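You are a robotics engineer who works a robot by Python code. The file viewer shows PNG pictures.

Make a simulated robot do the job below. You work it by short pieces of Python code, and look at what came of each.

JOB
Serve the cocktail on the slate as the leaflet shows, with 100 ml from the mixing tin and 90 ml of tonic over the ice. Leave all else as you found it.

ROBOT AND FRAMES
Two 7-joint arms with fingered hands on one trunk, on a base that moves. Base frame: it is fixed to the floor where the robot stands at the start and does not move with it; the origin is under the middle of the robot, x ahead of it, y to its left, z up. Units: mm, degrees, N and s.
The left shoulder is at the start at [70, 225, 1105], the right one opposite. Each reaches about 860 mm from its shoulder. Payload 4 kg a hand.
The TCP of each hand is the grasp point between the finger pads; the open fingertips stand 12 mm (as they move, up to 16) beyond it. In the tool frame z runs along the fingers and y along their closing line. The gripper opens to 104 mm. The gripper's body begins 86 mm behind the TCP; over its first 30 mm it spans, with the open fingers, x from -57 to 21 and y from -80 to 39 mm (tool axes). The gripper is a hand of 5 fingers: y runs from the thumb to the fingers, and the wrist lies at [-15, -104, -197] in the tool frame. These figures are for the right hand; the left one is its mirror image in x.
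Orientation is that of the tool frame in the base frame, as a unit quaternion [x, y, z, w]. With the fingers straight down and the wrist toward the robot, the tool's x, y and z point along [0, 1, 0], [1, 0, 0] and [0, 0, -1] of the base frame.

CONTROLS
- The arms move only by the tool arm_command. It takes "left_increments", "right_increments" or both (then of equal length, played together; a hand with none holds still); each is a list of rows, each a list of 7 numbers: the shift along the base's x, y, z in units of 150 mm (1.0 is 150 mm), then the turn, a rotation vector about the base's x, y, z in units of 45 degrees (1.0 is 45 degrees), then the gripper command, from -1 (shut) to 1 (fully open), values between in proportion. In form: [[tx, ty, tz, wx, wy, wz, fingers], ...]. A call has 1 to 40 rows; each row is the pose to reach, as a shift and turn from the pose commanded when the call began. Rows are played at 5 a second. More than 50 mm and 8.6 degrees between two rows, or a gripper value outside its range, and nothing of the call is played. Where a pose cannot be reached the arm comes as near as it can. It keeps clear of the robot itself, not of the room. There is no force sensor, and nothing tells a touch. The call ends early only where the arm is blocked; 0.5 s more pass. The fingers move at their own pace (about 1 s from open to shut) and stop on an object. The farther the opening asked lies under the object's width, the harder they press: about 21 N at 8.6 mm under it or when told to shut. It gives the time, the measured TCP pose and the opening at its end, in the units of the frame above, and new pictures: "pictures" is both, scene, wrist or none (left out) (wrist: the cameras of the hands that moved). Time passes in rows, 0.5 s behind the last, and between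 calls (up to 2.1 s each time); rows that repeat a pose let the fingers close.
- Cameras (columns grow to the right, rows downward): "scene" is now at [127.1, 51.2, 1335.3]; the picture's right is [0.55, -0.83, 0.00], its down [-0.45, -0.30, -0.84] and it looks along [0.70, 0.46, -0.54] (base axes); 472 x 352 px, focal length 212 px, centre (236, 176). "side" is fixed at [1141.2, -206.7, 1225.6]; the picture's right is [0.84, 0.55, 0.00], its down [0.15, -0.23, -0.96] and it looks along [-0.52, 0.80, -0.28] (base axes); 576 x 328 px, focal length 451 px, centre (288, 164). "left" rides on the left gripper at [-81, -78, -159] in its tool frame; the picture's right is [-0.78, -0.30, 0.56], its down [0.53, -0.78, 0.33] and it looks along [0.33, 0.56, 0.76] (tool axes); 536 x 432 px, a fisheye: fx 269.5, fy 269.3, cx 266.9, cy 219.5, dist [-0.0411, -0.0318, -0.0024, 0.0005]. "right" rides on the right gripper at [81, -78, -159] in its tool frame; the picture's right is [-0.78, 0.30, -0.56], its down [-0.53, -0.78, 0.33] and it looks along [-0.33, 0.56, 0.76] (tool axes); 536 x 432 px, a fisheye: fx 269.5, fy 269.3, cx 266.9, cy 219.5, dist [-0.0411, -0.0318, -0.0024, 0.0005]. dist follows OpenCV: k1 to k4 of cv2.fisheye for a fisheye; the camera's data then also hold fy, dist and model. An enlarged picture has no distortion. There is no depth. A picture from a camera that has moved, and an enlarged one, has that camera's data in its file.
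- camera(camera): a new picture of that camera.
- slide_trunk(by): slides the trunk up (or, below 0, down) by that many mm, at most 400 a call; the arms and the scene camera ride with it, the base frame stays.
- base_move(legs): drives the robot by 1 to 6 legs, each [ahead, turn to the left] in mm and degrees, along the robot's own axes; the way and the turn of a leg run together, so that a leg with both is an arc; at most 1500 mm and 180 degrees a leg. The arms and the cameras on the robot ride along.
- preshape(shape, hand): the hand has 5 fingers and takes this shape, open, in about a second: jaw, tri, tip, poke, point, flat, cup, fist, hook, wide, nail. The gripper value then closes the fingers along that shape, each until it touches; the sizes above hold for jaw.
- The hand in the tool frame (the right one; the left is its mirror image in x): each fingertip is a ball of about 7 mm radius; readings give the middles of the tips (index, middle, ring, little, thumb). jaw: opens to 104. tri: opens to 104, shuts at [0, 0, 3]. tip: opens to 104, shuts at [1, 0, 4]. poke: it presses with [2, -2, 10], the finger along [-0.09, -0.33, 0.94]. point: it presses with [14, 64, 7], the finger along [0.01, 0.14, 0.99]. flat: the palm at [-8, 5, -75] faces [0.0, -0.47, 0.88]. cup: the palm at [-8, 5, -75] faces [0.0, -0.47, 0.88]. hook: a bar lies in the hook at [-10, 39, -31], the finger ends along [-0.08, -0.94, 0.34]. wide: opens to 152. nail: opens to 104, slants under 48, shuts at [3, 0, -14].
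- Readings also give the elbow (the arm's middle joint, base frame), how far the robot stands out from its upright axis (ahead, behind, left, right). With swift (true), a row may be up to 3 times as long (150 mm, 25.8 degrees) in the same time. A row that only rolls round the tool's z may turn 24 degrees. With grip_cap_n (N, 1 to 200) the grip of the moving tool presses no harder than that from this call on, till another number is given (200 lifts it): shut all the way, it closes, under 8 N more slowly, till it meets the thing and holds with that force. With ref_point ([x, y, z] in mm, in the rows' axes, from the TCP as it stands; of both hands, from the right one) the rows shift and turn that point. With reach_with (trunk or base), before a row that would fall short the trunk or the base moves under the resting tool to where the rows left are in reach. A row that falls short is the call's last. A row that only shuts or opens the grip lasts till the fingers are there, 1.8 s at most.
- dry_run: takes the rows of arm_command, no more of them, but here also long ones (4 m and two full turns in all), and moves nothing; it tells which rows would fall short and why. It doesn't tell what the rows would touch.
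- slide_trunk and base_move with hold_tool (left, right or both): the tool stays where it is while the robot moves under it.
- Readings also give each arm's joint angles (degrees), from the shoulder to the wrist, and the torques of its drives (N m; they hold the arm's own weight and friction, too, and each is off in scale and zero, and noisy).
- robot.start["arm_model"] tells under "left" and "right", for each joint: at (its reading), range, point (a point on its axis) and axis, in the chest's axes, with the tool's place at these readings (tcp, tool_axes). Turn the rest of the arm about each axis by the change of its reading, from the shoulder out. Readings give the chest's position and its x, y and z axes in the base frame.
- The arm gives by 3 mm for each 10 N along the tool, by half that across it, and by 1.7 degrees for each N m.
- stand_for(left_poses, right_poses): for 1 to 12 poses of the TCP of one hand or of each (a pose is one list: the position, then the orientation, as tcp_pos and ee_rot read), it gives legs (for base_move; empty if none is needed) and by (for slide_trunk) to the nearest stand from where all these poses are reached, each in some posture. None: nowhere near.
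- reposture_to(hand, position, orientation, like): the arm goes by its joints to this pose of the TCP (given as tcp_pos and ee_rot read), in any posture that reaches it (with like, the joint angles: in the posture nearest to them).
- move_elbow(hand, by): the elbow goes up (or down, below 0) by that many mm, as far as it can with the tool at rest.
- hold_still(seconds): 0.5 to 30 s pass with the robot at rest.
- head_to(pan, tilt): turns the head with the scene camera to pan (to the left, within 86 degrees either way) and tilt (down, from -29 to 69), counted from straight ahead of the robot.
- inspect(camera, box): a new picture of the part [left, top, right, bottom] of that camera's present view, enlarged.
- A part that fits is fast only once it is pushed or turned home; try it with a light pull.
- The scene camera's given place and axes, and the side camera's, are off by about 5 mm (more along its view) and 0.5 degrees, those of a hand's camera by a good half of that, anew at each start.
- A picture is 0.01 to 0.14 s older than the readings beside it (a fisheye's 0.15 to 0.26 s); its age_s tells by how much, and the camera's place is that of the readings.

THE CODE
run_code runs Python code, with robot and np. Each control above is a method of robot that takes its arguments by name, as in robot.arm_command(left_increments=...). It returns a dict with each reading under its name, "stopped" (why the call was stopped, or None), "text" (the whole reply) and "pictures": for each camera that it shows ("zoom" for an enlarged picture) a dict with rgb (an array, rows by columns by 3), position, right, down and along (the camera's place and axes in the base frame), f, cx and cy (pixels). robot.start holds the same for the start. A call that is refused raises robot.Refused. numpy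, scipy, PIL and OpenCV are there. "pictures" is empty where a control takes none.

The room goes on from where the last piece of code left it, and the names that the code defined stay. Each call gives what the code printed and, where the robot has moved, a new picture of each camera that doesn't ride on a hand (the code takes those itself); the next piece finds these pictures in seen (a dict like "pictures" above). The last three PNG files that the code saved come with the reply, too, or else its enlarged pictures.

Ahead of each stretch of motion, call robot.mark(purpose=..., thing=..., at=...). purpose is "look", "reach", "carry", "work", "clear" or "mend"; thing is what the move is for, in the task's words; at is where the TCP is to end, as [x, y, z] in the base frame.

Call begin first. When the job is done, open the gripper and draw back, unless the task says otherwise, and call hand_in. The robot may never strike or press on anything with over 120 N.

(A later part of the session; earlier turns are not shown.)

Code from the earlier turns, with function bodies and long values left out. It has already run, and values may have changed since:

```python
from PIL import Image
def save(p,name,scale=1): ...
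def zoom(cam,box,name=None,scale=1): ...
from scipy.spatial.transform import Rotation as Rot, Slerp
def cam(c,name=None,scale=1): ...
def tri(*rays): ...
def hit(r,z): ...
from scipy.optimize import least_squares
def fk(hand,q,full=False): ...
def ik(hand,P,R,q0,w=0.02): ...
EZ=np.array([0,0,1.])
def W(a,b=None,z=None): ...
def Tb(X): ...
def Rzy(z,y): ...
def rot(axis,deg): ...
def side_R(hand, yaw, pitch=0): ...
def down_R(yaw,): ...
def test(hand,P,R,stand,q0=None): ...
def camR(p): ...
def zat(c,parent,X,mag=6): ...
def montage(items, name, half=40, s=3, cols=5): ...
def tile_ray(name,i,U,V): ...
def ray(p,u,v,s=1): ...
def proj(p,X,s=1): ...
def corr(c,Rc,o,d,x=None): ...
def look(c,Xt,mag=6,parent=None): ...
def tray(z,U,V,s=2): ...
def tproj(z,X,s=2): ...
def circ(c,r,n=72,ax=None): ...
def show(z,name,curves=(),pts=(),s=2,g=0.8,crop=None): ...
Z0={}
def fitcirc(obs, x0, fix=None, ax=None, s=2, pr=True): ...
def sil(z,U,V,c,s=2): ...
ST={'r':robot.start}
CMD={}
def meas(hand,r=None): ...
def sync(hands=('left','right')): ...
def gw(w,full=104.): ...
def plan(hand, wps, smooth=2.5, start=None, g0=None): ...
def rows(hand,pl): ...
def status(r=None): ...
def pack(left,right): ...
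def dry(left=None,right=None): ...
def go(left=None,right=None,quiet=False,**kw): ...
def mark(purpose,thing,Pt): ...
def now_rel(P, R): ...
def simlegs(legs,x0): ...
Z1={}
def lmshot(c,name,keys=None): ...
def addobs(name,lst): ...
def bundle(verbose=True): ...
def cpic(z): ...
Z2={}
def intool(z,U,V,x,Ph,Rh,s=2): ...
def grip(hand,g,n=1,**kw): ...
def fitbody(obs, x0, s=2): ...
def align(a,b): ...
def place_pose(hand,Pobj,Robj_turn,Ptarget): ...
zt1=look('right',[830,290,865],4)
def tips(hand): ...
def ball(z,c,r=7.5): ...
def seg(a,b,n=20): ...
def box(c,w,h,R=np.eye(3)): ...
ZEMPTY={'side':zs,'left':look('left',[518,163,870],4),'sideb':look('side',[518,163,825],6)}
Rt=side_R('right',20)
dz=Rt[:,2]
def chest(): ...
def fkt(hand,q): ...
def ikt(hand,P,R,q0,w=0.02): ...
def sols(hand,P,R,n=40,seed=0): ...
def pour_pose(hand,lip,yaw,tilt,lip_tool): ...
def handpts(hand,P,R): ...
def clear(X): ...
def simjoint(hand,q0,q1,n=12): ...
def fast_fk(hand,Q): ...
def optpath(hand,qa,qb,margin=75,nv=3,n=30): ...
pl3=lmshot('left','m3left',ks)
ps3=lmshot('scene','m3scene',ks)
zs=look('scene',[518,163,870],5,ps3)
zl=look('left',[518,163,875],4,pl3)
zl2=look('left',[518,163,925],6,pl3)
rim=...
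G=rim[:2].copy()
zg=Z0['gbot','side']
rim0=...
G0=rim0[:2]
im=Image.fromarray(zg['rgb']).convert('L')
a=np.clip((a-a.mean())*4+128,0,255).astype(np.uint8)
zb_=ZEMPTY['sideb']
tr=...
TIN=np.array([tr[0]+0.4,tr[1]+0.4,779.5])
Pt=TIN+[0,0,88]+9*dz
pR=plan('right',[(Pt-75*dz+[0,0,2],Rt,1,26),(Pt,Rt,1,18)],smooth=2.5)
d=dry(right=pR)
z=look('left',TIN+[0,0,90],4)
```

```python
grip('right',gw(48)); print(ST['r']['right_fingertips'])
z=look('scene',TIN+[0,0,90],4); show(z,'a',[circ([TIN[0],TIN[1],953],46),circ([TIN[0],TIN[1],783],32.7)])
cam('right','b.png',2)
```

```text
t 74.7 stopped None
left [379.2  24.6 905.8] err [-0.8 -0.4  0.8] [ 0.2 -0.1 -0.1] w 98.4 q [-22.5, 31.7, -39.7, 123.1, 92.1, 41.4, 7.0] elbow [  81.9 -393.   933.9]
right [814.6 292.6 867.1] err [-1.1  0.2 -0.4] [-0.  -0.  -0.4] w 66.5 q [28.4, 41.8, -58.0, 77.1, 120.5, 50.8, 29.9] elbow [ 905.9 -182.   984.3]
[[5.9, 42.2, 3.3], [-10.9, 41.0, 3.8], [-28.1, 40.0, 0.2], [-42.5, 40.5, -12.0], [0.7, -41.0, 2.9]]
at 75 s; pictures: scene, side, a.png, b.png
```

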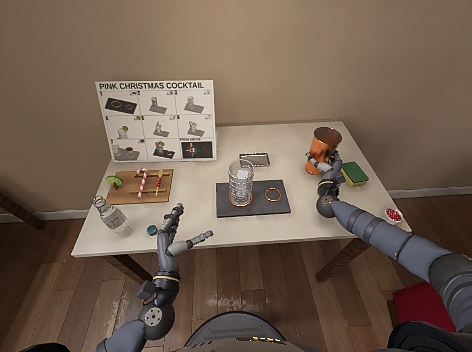

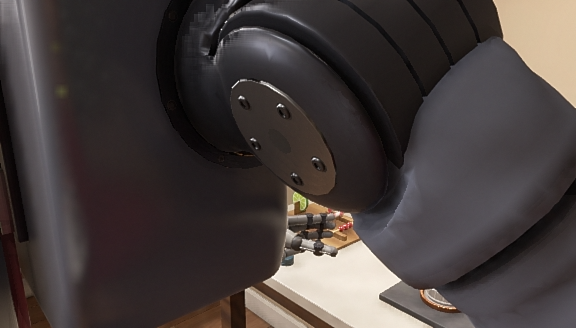

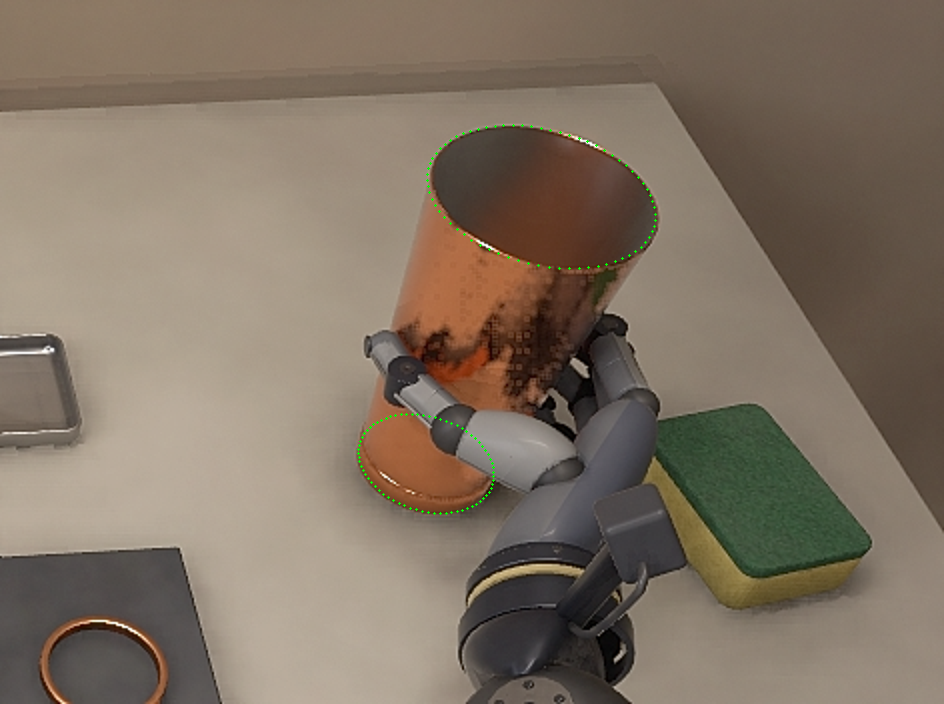

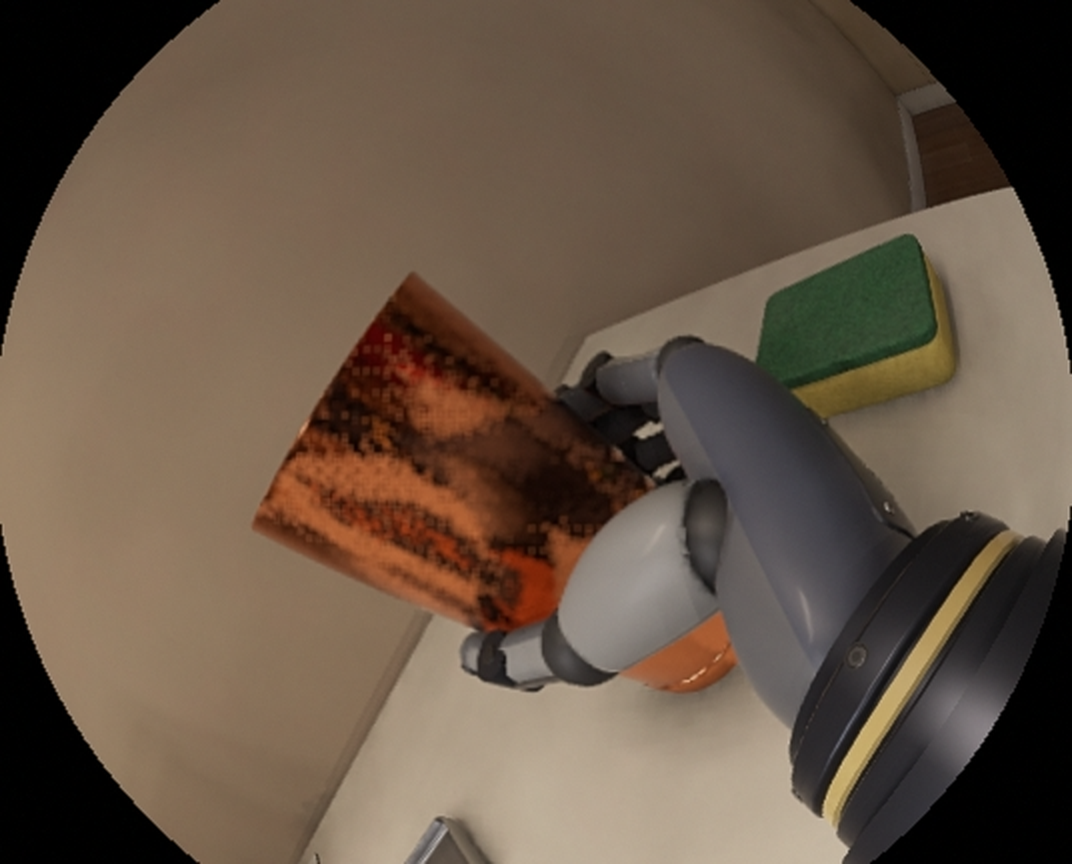

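```python
def vol_tilt(prof,tilt,lip=None,level=None):
    # prof: (h[],r[]) inner; level = height of the surface over the base centre; default: at the lip
    h=np.linspace(prof[0][0],prof[0][-1],400); r=np.interp(h,*prof); t=np.radians(tilt)
    if level is None:
        level=h[-1]*np.cos(t)-r[-1]*np.sin(t)
    x=np.clip((h*np.cos(t)-level)/max(np.sin(t),1e-6)/r,-1,1)
    return float(np.trapezoid(r*r*(np.arccos(x)-x*np.sqrt(1-x*x)),h)/1000)
TINP=([3,173.5],[30.0,45.3])
print([(t,round(vol_tilt(TINP,t))) for t in range(40,88,3)])
GC=np.array([517.7,163.7,943.7])
LT=np.array([85.5,-46,-9.])
def lipat(yaw,s,z,sign=1):
    u=np.array([-sign*np.cos(np.radians(yaw)),-sign*np.sin(np.radians(yaw)),0]); return np.array([GC[0],GC[1],z])-s*u
P42,R42=pour_pose('right',lipat(30,42,978),30,42,LT); print(P42)
mark('carry','mixing tin',P42)
pR=plan('right',[(Pt+[0,0,40],None,None,14),(Pt*0.45+P42*0.55+[0,0,22],pour_pose('right',[0,0,0],27,14,LT)[1],None,22,4),(P42,R42,None,18,4)],smooth=3.5)
print(len(pR)); d=dry(right=pR)
if 'short' not in d['text']: go(right=pR)
print(ST['r']['right_fingertips'])
def tincurves(P,R,base_t=np.array([-88,0,-9.]),ax_t=np.array([1,0,0.])):
    b=P+R@base_t; a=R@ax_t; A=Rzy(a,[0.2,1,0.1]); return [circ(b+173.5*a,46,72,A),circ(b+3.5*a,32.7,72,A)]
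cs=tincurves(*CMD['right'])
za=look('scene',P42+[-30,-10,20],4); show(za,'a',cs)
zb=look('left',P42+[-30,-10,0],3.2); show(zb,'b',cs)
zc=look('right',P42+[-30,-10,10],1.6); show(zc,'c',cs)
```

```text
[(40, 550), (43, 528), (46, 505), (49, 480), (52, 452), (55, 422), (58, 388), (61, 350), (64, 306), (67, 255), (70, 200), (73, 147), (76, 97), (79, 53), (82, 19), (85, 0)]
[628.7 238.2 945.2]
19
every row is in reach
right fingertips at the last pose, as now bent (base frame): [[1151.0, 549.0, 979.0], [1161.0, 552.0, 965.0], [1173.0, 551.0, 952.0], [1185.0, 542.0, 941.0], [1095.0, 534.0, 919.0]]
t 78.8 stopped None
left [379.5  25.  905.7] err [-0.5 -0.   0.7] [ 0.1 -0.  -0. ] w 98.4 q [-22.5, 31.7, -39.7, 123.0, 91.9, 41.4, 7.1] elbow [  81.9 -393.   933.9]
right [626.5 237.1 946.2] err [-2.2 -1.1  1. ] [ 0.3 -0.  -0. ] w 64.3 q [31.3, 36.6, -69.5, 89.2, 94.9, 63.8, 0.7] elbow [ 880.7 -163.7  973.1]
[[5.9, 42.2, 3.3], [-10.9, 41.0, 3.8], [-26.7, 40.1, -0.2], [-42.1, 40.5, -11.5], [0.7, -40.9, 3.1]]
at 79 s; pictures: scene, side, a.png, b.png, c.png
```

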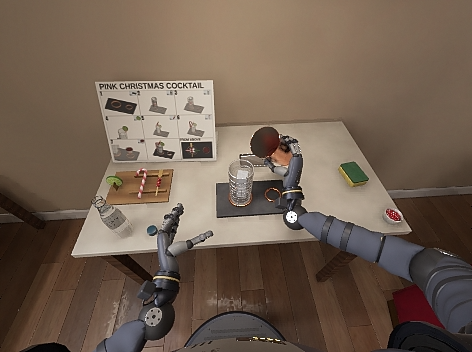

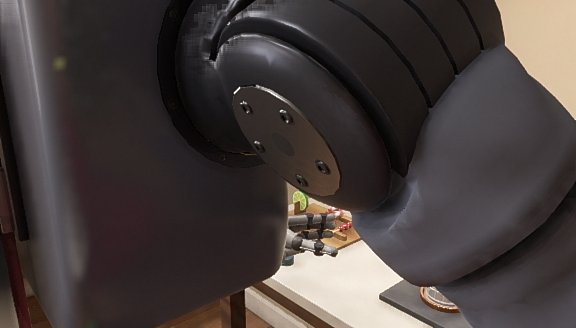

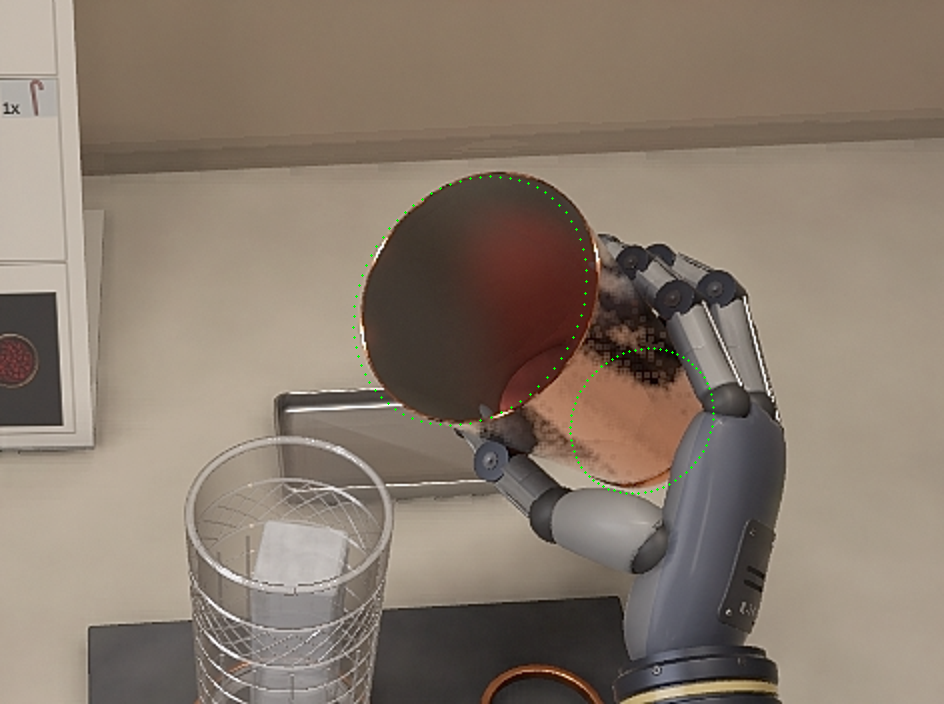

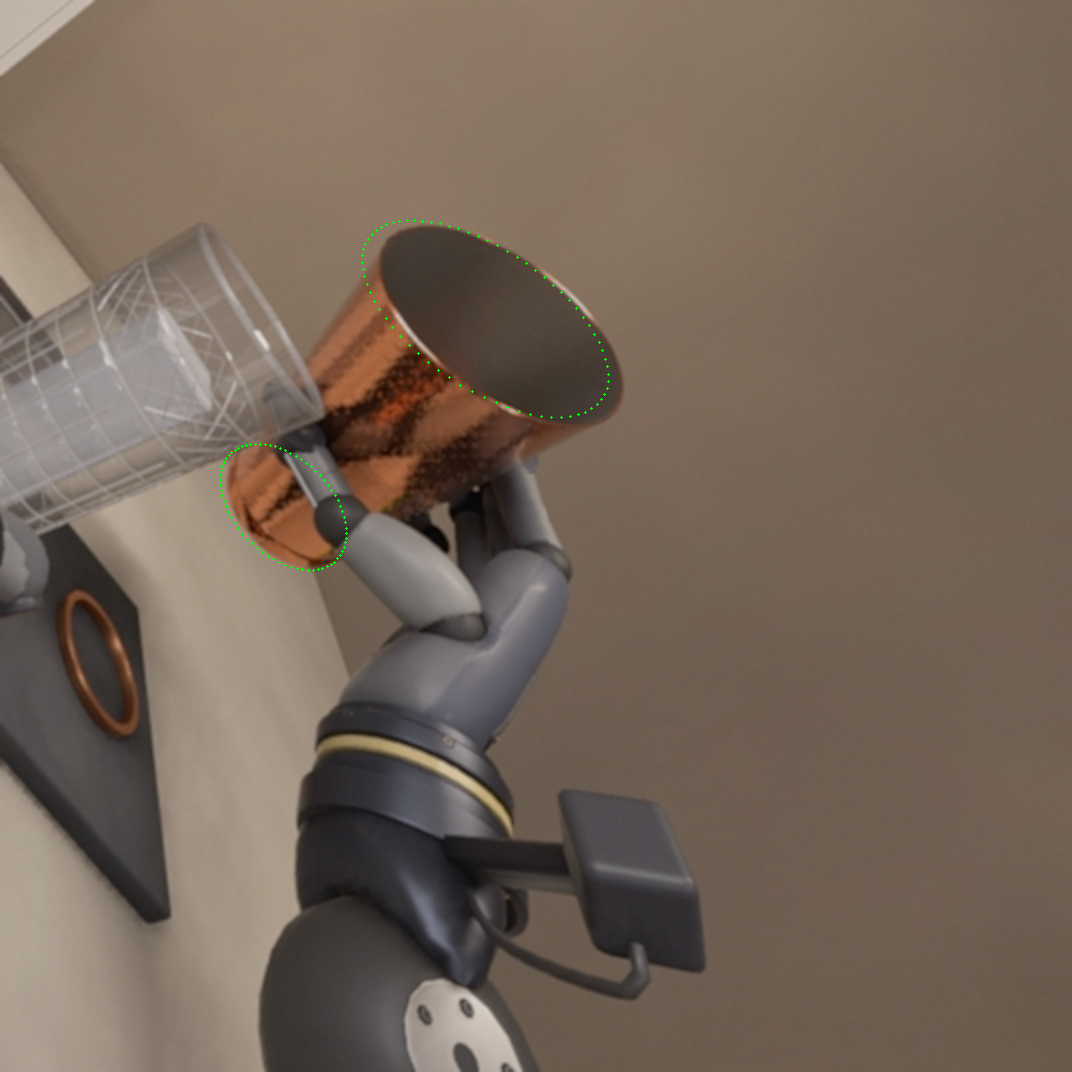

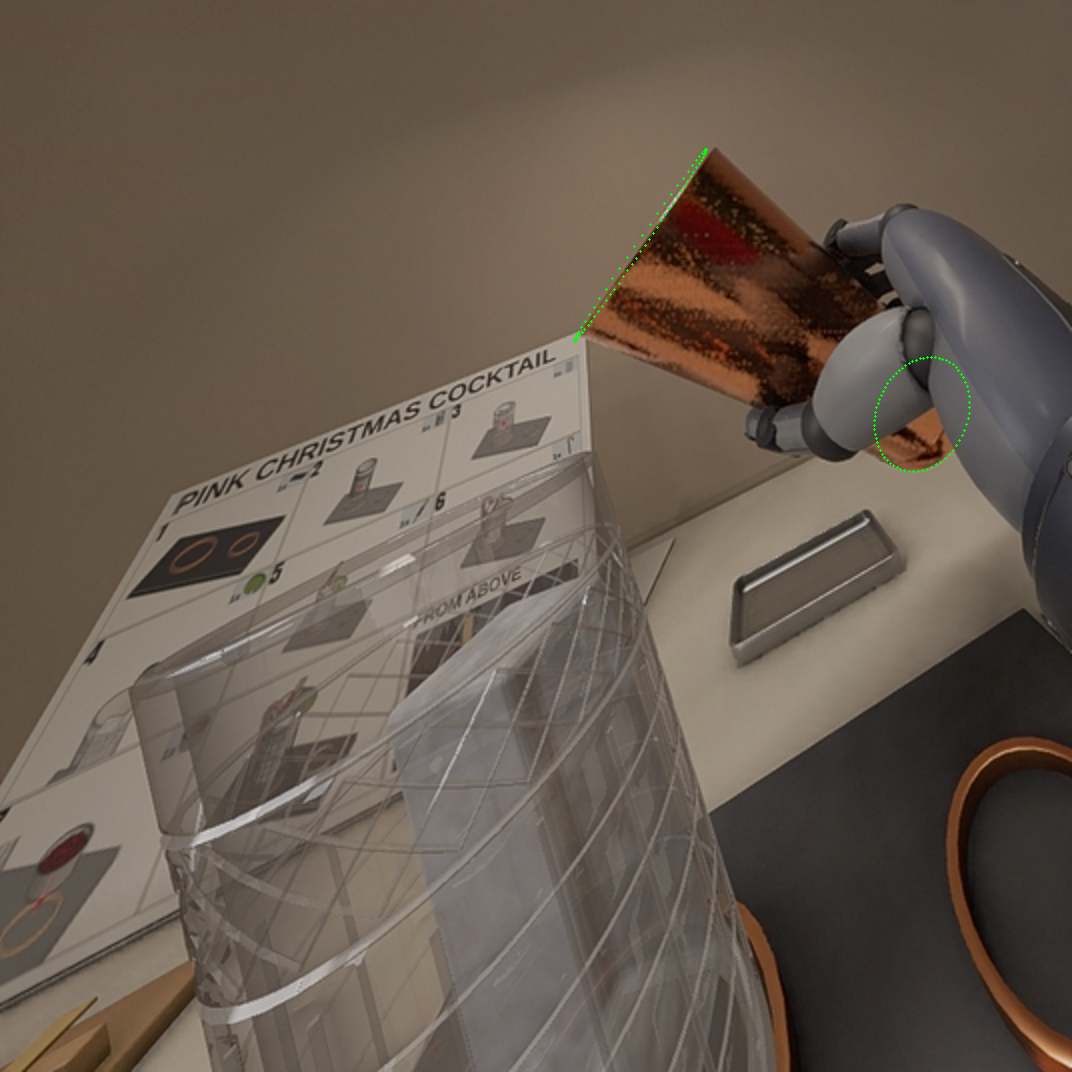

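```python
def fitbody2(obs,P0,A0,s=2,w0=0.0):
    def mk(x): return P0+x[:3], A0@Rot.from_rotvec(np.radians([x[3],x[4],0])).as_matrix()
    def f(x):
        P,R=mk(x); out=[]
        for z,h,r,pts in obs:
            uv=tproj(z,circ(P+R[:,2]*h,r,720,R),s); c=uv.mean(0)
            for p in pts:
                p=np.array(p,float); i=min(np.argmin(np.linalg.norm(uv-p,axis=1)),719); t=uv[i+1]-uv[i-1 if i else 719]; n=np.array([t[1],-t[0]])/np.linalg.norm(t)
                out.append((p-uv[i])@n*np.sign((uv[i]-c)@n))
        return np.r_[out,w0*x]
    sol=least_squares(f,np.zeros(5)+1e-3); P,R=mk(sol.x); print('base',P,'axis',np.round(R[:,2],3).tolist(),'tilt',round(float(np.degrees(np.arccos(R[2,2]))),2),'rms',round(float(np.sqrt(np.mean(sol.fun**2))),1))
    return P,R
za['shot']='m3scene'; zb['shot']='m3left'
P,R=CMD['right']
Tb_,TA=fitbody2([(za,173.5,46,[(360,320),(383,243),(440,187),(500,171),(565,193),(601,265),(585,338),(520,408),(445,424),(385,391)]),(za,3.5,32.7,[(590,478),(625,487),(660,480)]),
(zb,173.5,46,[(379,265),(395,232),(430,223),(500,245),(580,305),(624,380),(605,417),(560,424),(490,400),(410,332)]),(zb,3.5,32.7,[(226,480),(240,520),(280,558),(315,568)]),
(zc,173.5,46,[(713,148),(583,338)]),(zc,3.5,32.7,[(890,463),(915,470),(945,458)])],P+R@[-88,0,-9],Rzy(R[:,0],[0.2,1,0.1]))
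tin_b=R.T@(Tb_-P); tin_a=R.T@TA[:,2]; print(tin_b,np.round(tin_a,3).tolist())
def cone_hit(z,U,V,P,A,prof,s=2):
    o,d=tray(z,U,V,s); ts=np.linspace(0,1200,24001); X=(o+ts[:,None]*d-P)@A
    ins=(X[:,2]<prof[0][-1])&(X[:,2]>prof[0][0])&(np.hypot(X[:,0],X[:,1])<np.interp(X[:,2],*prof))
    i=np.where(ins)[0][-1]; return o+ts[i]*d
zz=look('scene',P42+[-30,-10,20],6); zz['shot']='m3scene'; show(zz,'a',g=0.6)
tilt=np.degrees(np.arccos(TA[2,2]))
for U,V in [(501,403),(510,378),(535,358),(560,346)]:
    X=cone_hit(za,U,V,Tb_,TA,TINP); print(X,round(vol_tilt(TINP,tilt,level=X[2]-Tb_[2])))
```

```text
base [683.7 261.9 880.6] axis [-0.558, -0.353, 0.751] tilt 41.3 rms 2.3
[-87.8   0.9  -6.9] [1.0, 0.013, -0.027]
[613.7 241.6 914.8] 141
[619.9 255.9 914.9] 141
[633.2 269.3 912.8] 131
[645.5 277.  911.8] 126
at 79 s; pictures: a.png
```

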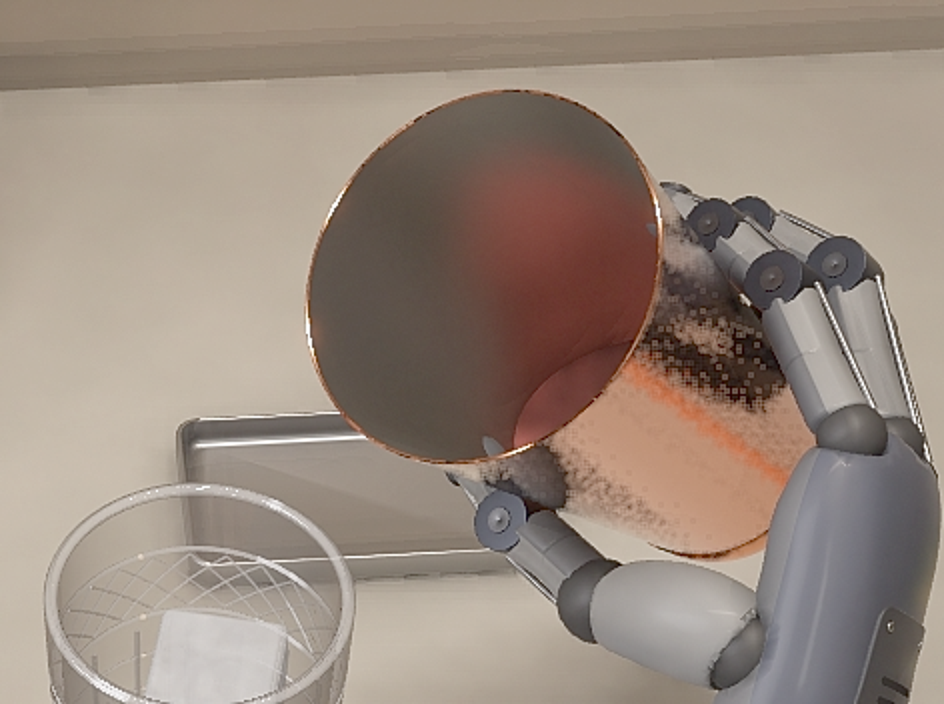

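```python
for U,V in [(513,440),(520,408),(550,373),(590,350),(625,341)]:
    X=cone_hit(zz,U,V,Tb_,TA,TINP); print(X,round(vol_tilt(TINP,tilt,level=X[2]-Tb_[2])))
def vessel_pose(hand,b_t,a_t,H,r,lip,yaw,tilt):
    sg=1 if hand=='right' else -1
    Rn=rot([0,0,1],yaw)@rot([0,1,0],-sg*tilt)@side_R(hand,0)
    u=np.array([-sg*np.cos(np.radians(yaw)),-sg*np.sin(np.radians(yaw)),0]); t=np.radians(tilt)
    a=np.sin(t)*u+np.cos(t)*EZ; low=np.cos(t)*u-np.sin(t)*EZ
    R=align(Rn@a_t,a)@Rn; base=np.array(lip)-r*low-H*a
    return base-R@b_t,R
def tinpose(s,z,tilt): return vessel_pose('right',tin_b,tin_a,173.5,46,lipat(30,s,z),30,tilt)
wps=[tinpose(28,972,53)+(None,18,3.5),tinpose(17,962,63)+(None,18,3),tinpose(14,958,70)+(None,18,2)]
pR=plan('right',wps,smooth=3); print(len(pR))
for P,R,g in pR[::3]:
    H=handpts('right',P,R); print(P,'cam',H[4],'wrist',H[6],'thumb',P+R@[0,-50,0],'thumbMCP',P+R@[0,-52,-50])
```

```text
[612.4 238.5 915.7] 145
[616.4 250.9 915.7] 145
[627.5 265.1 915. ] 141
[640.9 274.7 914. ] 136
[652.3 279.8 912.1] 127
14
[628.2 237.9 945.8] cam [610.3  44.1 952.7] wrist [669.1  34.  864.5] thumb [596.4 219.5 911.9] thumbMCP [620.1 175.5 910.6]
[622.6 234.9 952.1] cam [602.3  41.3 946.4] wrist [670.7  35.  865. ] thumb [594.7 218.8 913.8] thumbMCP [618.  174.5 912.8]
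[615.4 230.8 958.9] cam [595.7  38.4 936.2] wrist [674.7  37.2 864.9] thumb [593.  217.9 916.1] thumbMCP [616.1 173.5 915.1]
[610.3 227.9 964.9] cam [593.9  37.4 928.1] wrist [680.2  40.4 865.9] thumb [592.8 217.8 919.2] thumbMCP [616.  173.5 917.9]
[608.3 226.7 969.6] cam [594.5  37.7 924.8] wrist [684.6  42.9 868.4] thumb [593.8 218.3 922.5] thumbMCP [617.1 174.1 921. ]
at 79 s; pictures: none, as the robot has not moved
```

```python
mark('work','mixing tin',pR[-1][0])
d=dry(right=pR)
if 'short' not in d['text']: go(right=pR)
def tinlook():
    global za,zb,zc
    P,R=CMD['right']; cs=tincurves(P,R,tin_b,tin_a)
    za=look('scene',GC+[35,15,25],6); za['shot']='m3scene'; show(za,'a',cs,g=0.65)
    zb=look('left',GC+[15,5,-20],3.2); zb['shot']='m3left'; show(zb,'b',cs)
    zc=look('right',GC+[0,0,-55],1.6); show(zc,'c',cs)
tinlook()
```

```text
every row is in reach
right fingertips at the last pose, as now bent (base frame): [[1110.0, 539.0, 1012.0], [1125.0, 543.0, 1006.0], [1140.0, 542.0, 1000.0], [1157.0, 534.0, 995.0], [1089.0, 533.0, 932.0]]
t 81.7 stopped None
left [379.5  25.  905.6] err [-0.5 -0.   0.6] [ 0.1 -0.  -0. ] w 98.4 q [-22.5, 31.7, -39.7, 123.0, 91.9, 41.4, 7.1] elbow [  81.9 -393.   933.9]
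right [608.3 227.4 970.1] err [0.1 0.7 0.1] [ 0.1 -0.1 -0.1] w 62.3 q [35.5, 39.1, -74.2, 88.4, 80.4, 64.4, -13.4] elbow [ 891.  -152.6  990.1]
at 83 s; pictures: scene, side, a.png, b.png, c.png
```

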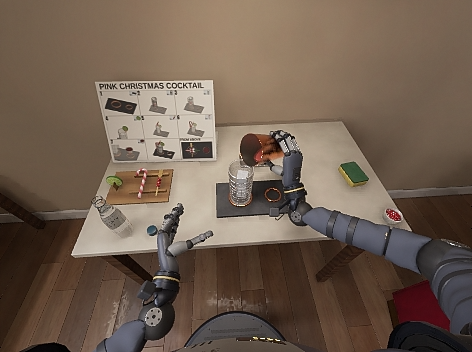

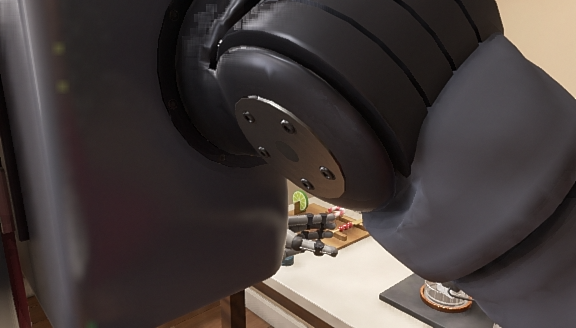

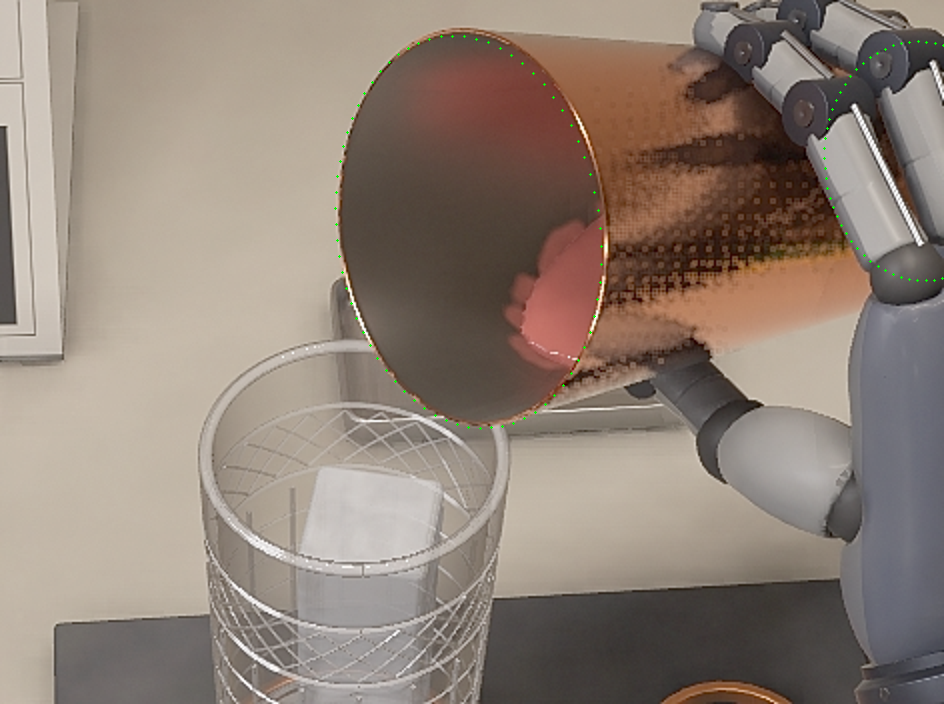

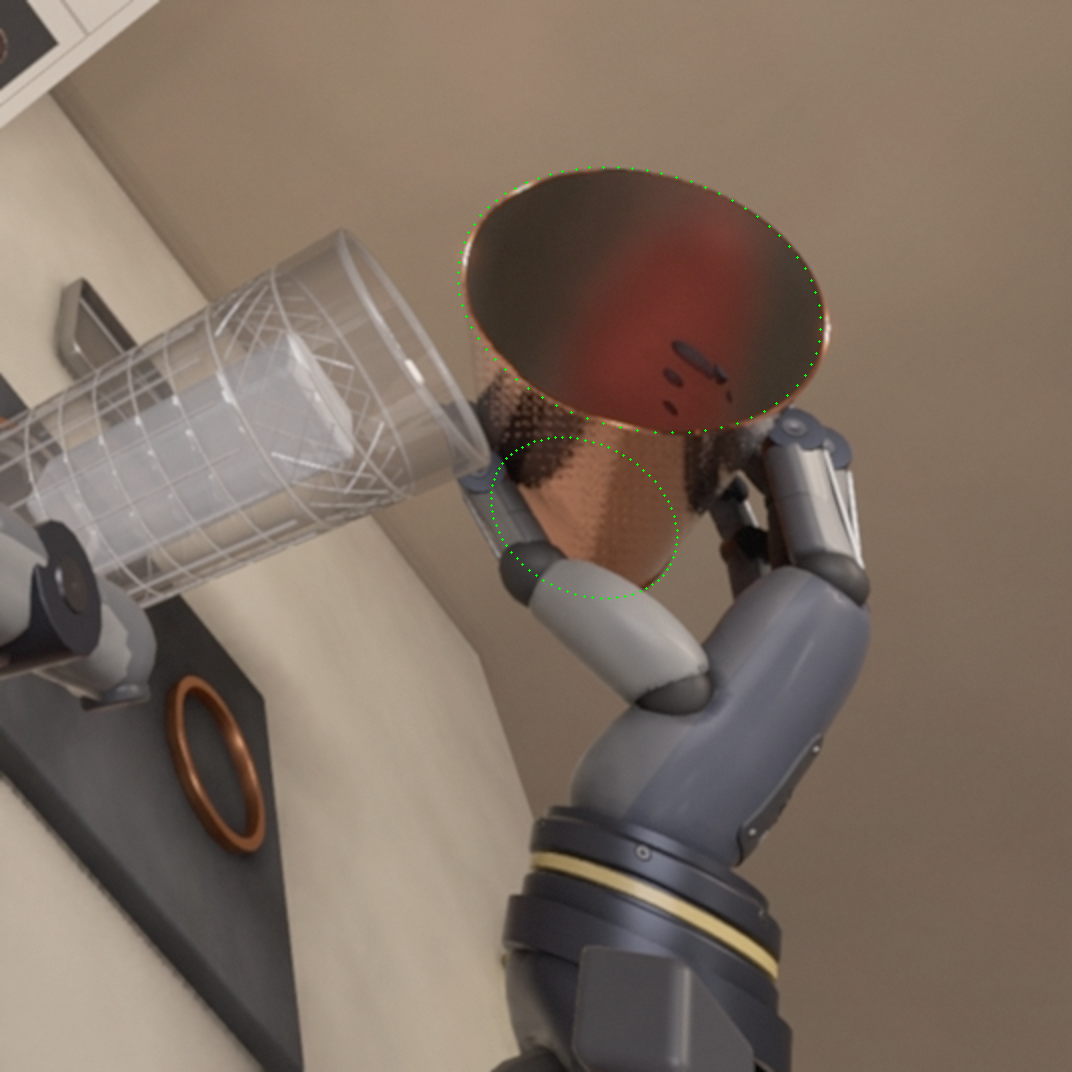

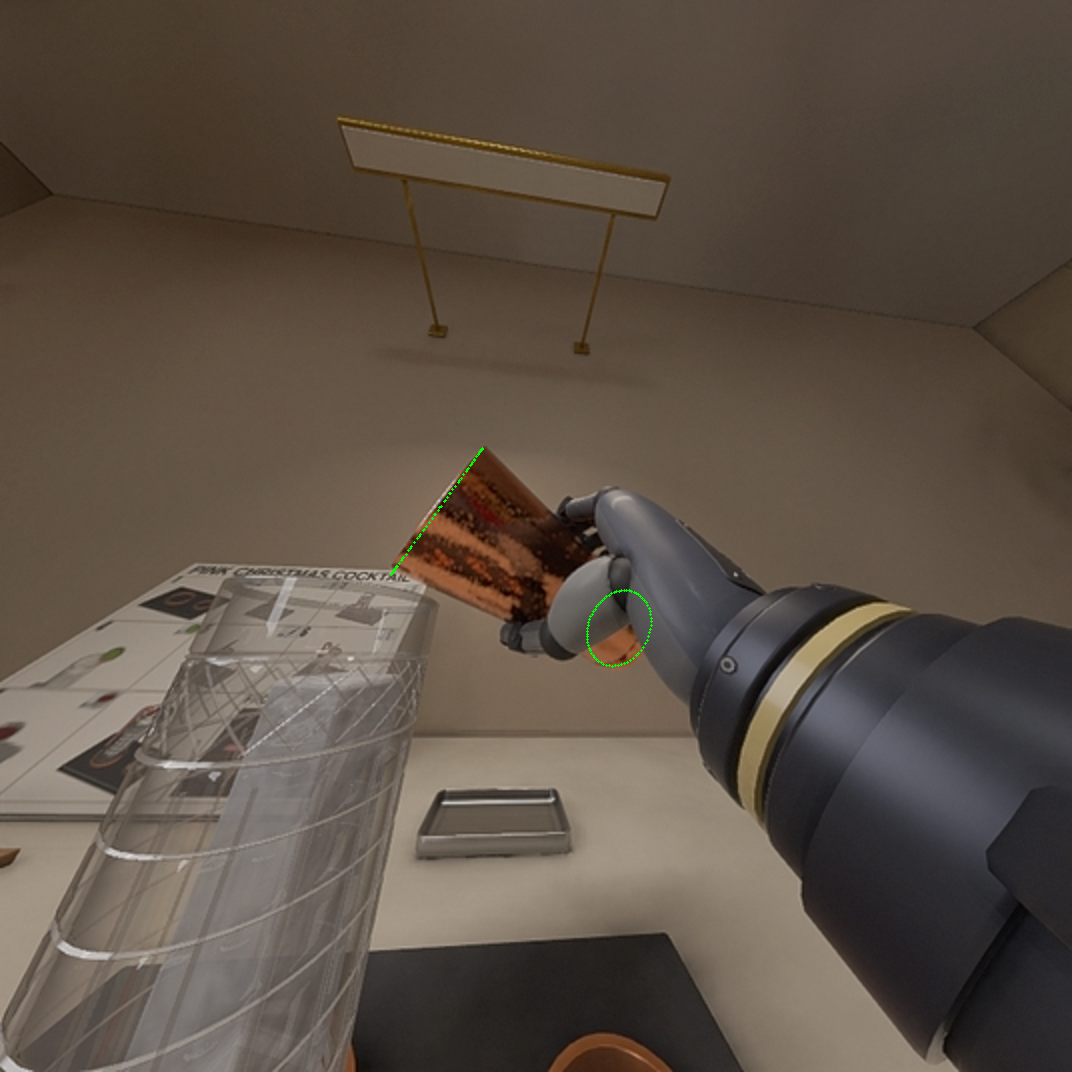

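```python
P,R=CMD['right']
Tb_,TA=fitbody2([(za,173.5,46,[(338,210),(358,107),(410,42),(460,28),(520,50),(580,130),(609,250),(592,350),(545,410),(480,426),(420,405),(362,320)]),
(zb,173.5,46,[(463,280),(480,220),(530,185),(620,167),(720,193),(800,255),(830,328),(808,385),(750,422),(680,433),(580,413),(495,355)]),
(zc,173.5,46,[(485,446),(393,569)]),(zc,3.5,32.7,[(592,655),(612,668),(632,661)]),(zb,3.5,32.7,[(650,585)])],P+R@tin_b,Rzy(R@tin_a,[0.2,1,0.1]))
tilt=np.degrees(np.arccos(TA[2,2])); print(R.T@(Tb_-P),np.round(R.T@TA[:,2],3).tolist())
for U,V in [(521,330),(527,303),(540,278),(565,250),(595,222),(535,346),(570,358)]:
    X=cone_hit(za,U,V,Tb_,TA,TINP); print(X,round(vol_tilt(TINP,tilt,level=X[2]-Tb_[2])))
```

```text
base [684.2 260.2 940.9] axis [-0.806, -0.473, 0.356] tilt 69.14 rms 1.7
[-87.8  -0.2  -6.6] [0.999, 0.028, -0.034]
[563.7 197.  948.9] 111
[566.6 206.7 948.7] 109
[571.1 215.5 948.8] 110
[579.1 225.5 948.6] 109
[588.5 235.5 948.7] 109
[566.7 191.6 948.5] 107
[575.2 187.5 947.7] 102
at 83 s; pictures: none, as the robot has not moved
```

```python
def liq_edge(P,A,prof,zl,n=200):
    out=[]
    for ph in np.linspace(0,2*np.pi,n):
        h=np.linspace(prof[0][0],prof[0][-1],300); r=np.interp(h,*prof)
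        X=P+np.outer(h,A[:,2])+np.outer(r,A[:,0]*np.cos(ph)+A[:,1]*np.sin(ph)); i=np.where(np.diff(np.sign(X[:,2]-zl))!=0)[0]
        out+= [X[k] for k in i]
    return np.array(out)
za2=look('scene',GC+[55,35,15],6); za2['shot']='m3scene'
show(za2,'a',[liq_edge(Tb_,TA,TINP,948.8),liq_edge(Tb_,TA,TINP,953)],g=0.65,s=3)
print(robot.camera(camera='scene')['text'])
```

```text
taken
at 83 s; pictures: a.png
```

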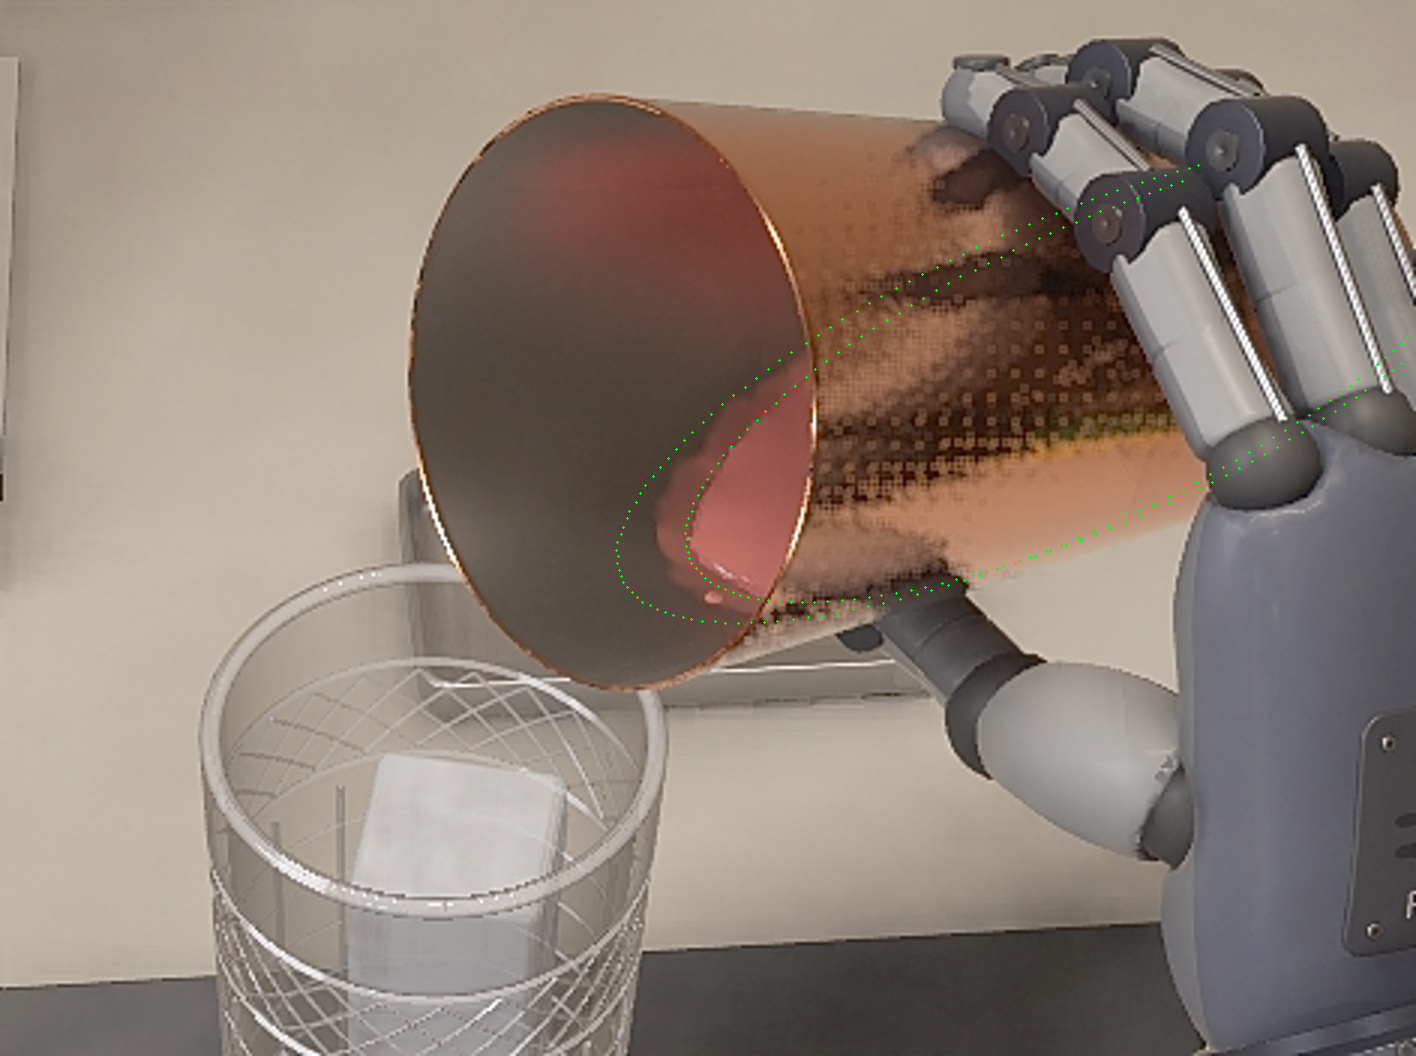

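```python
tin_b=R.T@(Tb_-P); tin_a=R.T@TA[:,2]
wps=[tinpose(14,957,73)+(None,10,1.2),tinpose(14,955.5,77.5)+(None,10,0.45)]
pR=plan('right',wps,smooth=2); pR+= [pR[-1]]*5; print(len(pR))
mark('work','mixing tin',pR[-1][0])
go(right=pR)
def glevel(z,r=None):
    return circ([GC[0],GC[1],z],32+0.0226*(z-805) if r is None else r,90)
def pourlook(cs=()):
    global za,zb,zc
    za=look('scene',GC+[20,10,-25],5); za['shot']='m3scene'; show(za,'a',cs,g=0.7)
    zb=look('left',GC+[0,0,-65],4); zb['shot']='m3left'; show(zb,'b',cs)
    zc=look('right',GC+[0,0,-55],2.2); show(zc,'c',cs)
pourlook()
```

```text
21
t 87.3 stopped None
left [379.5  25.  905.6] err [-0.5 -0.   0.6] [ 0.1 -0.  -0. ] w 98.4 q [-22.5, 31.7, -39.7, 123.0, 92.0, 41.4, 7.1] elbow [  81.9 -393.   933.9]
right [605.6 226.2 980.5] err [-0.4  0.6  0.9] [0.2 0.1 0.3] w 62.1 q [37.2, 40.5, -74.8, 88.4, 75.9, 63.1, -16.6] elbow [ 898.5 -149.7  997.1]
at 89 s; pictures: scene, side, a.png, b.png, c.png
```

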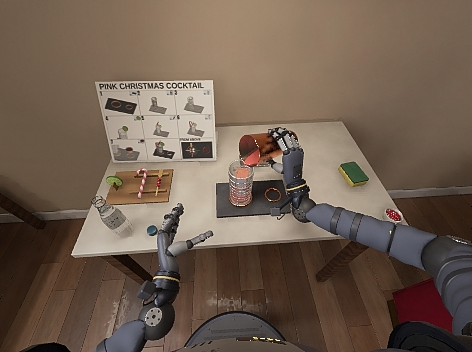

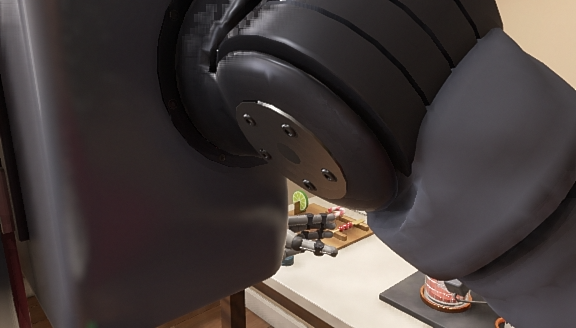

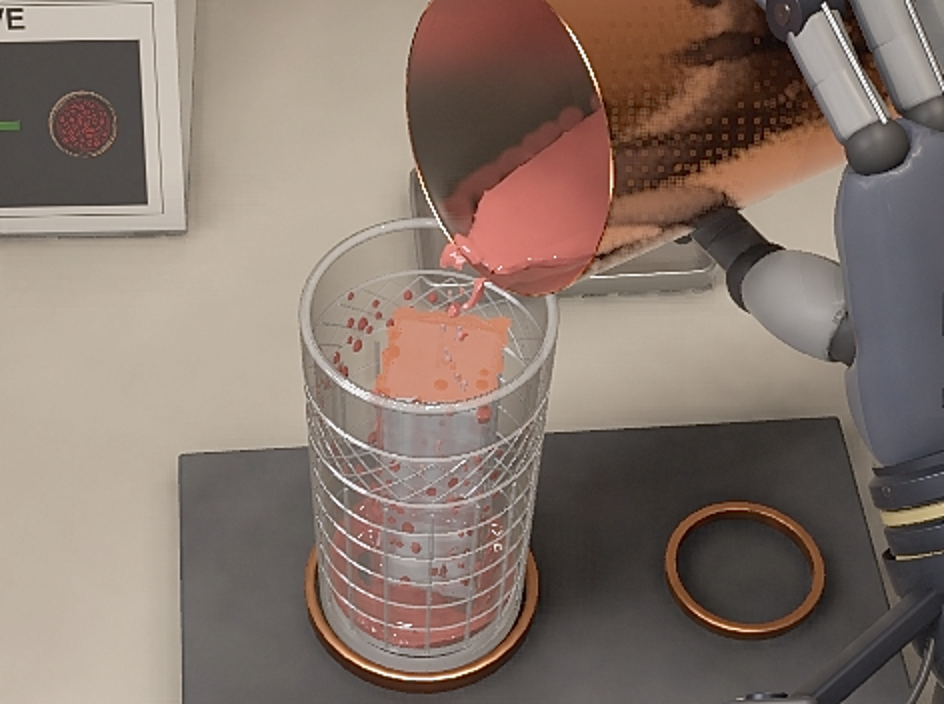

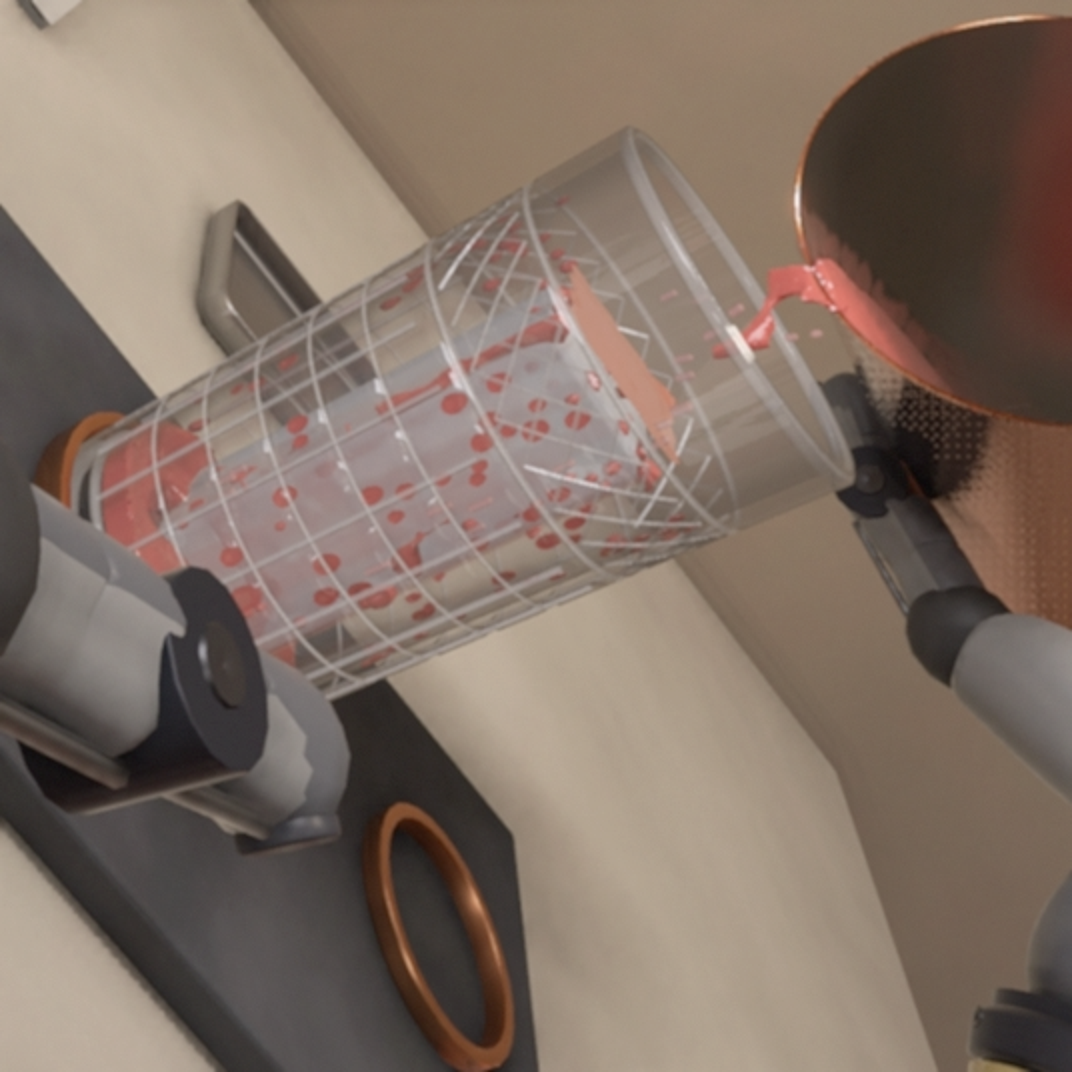

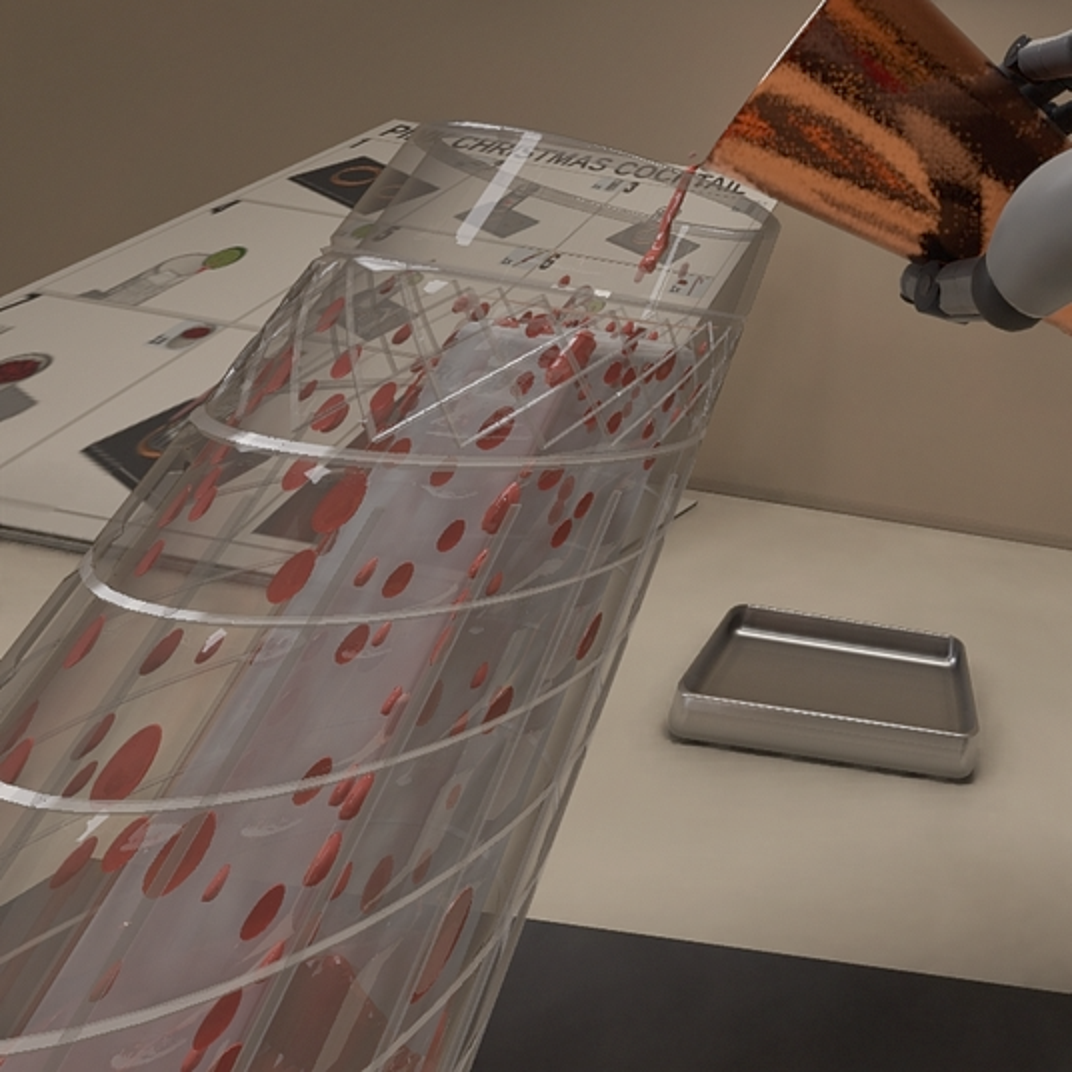

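```python
status()
pourlook([glevel(815),glevel(849.4)])
zsd=look('side',GC+[0,0,-125],6); show(zsd,'c',[glevel(815)])
```

```text
t 87.3 stopped None
left [379.5  25.  905.6] err [-0.5 -0.   0.6] [ 0.1 -0.  -0. ] w 98.4 q [-22.5, 31.7, -39.7, 123.0, 92.0, 41.4, 7.1] elbow [  81.9 -393.   933.9]
right [605.6 226.2 980.5] err [-0.4  0.6  0.9] [0.2 0.1 0.3] w 62.1 q [37.2, 40.5, -74.8, 88.4, 75.9, 63.1, -16.6] elbow [ 898.5 -149.7  997.1]
at 92 s; pictures: a.png, b.png, c.png
```

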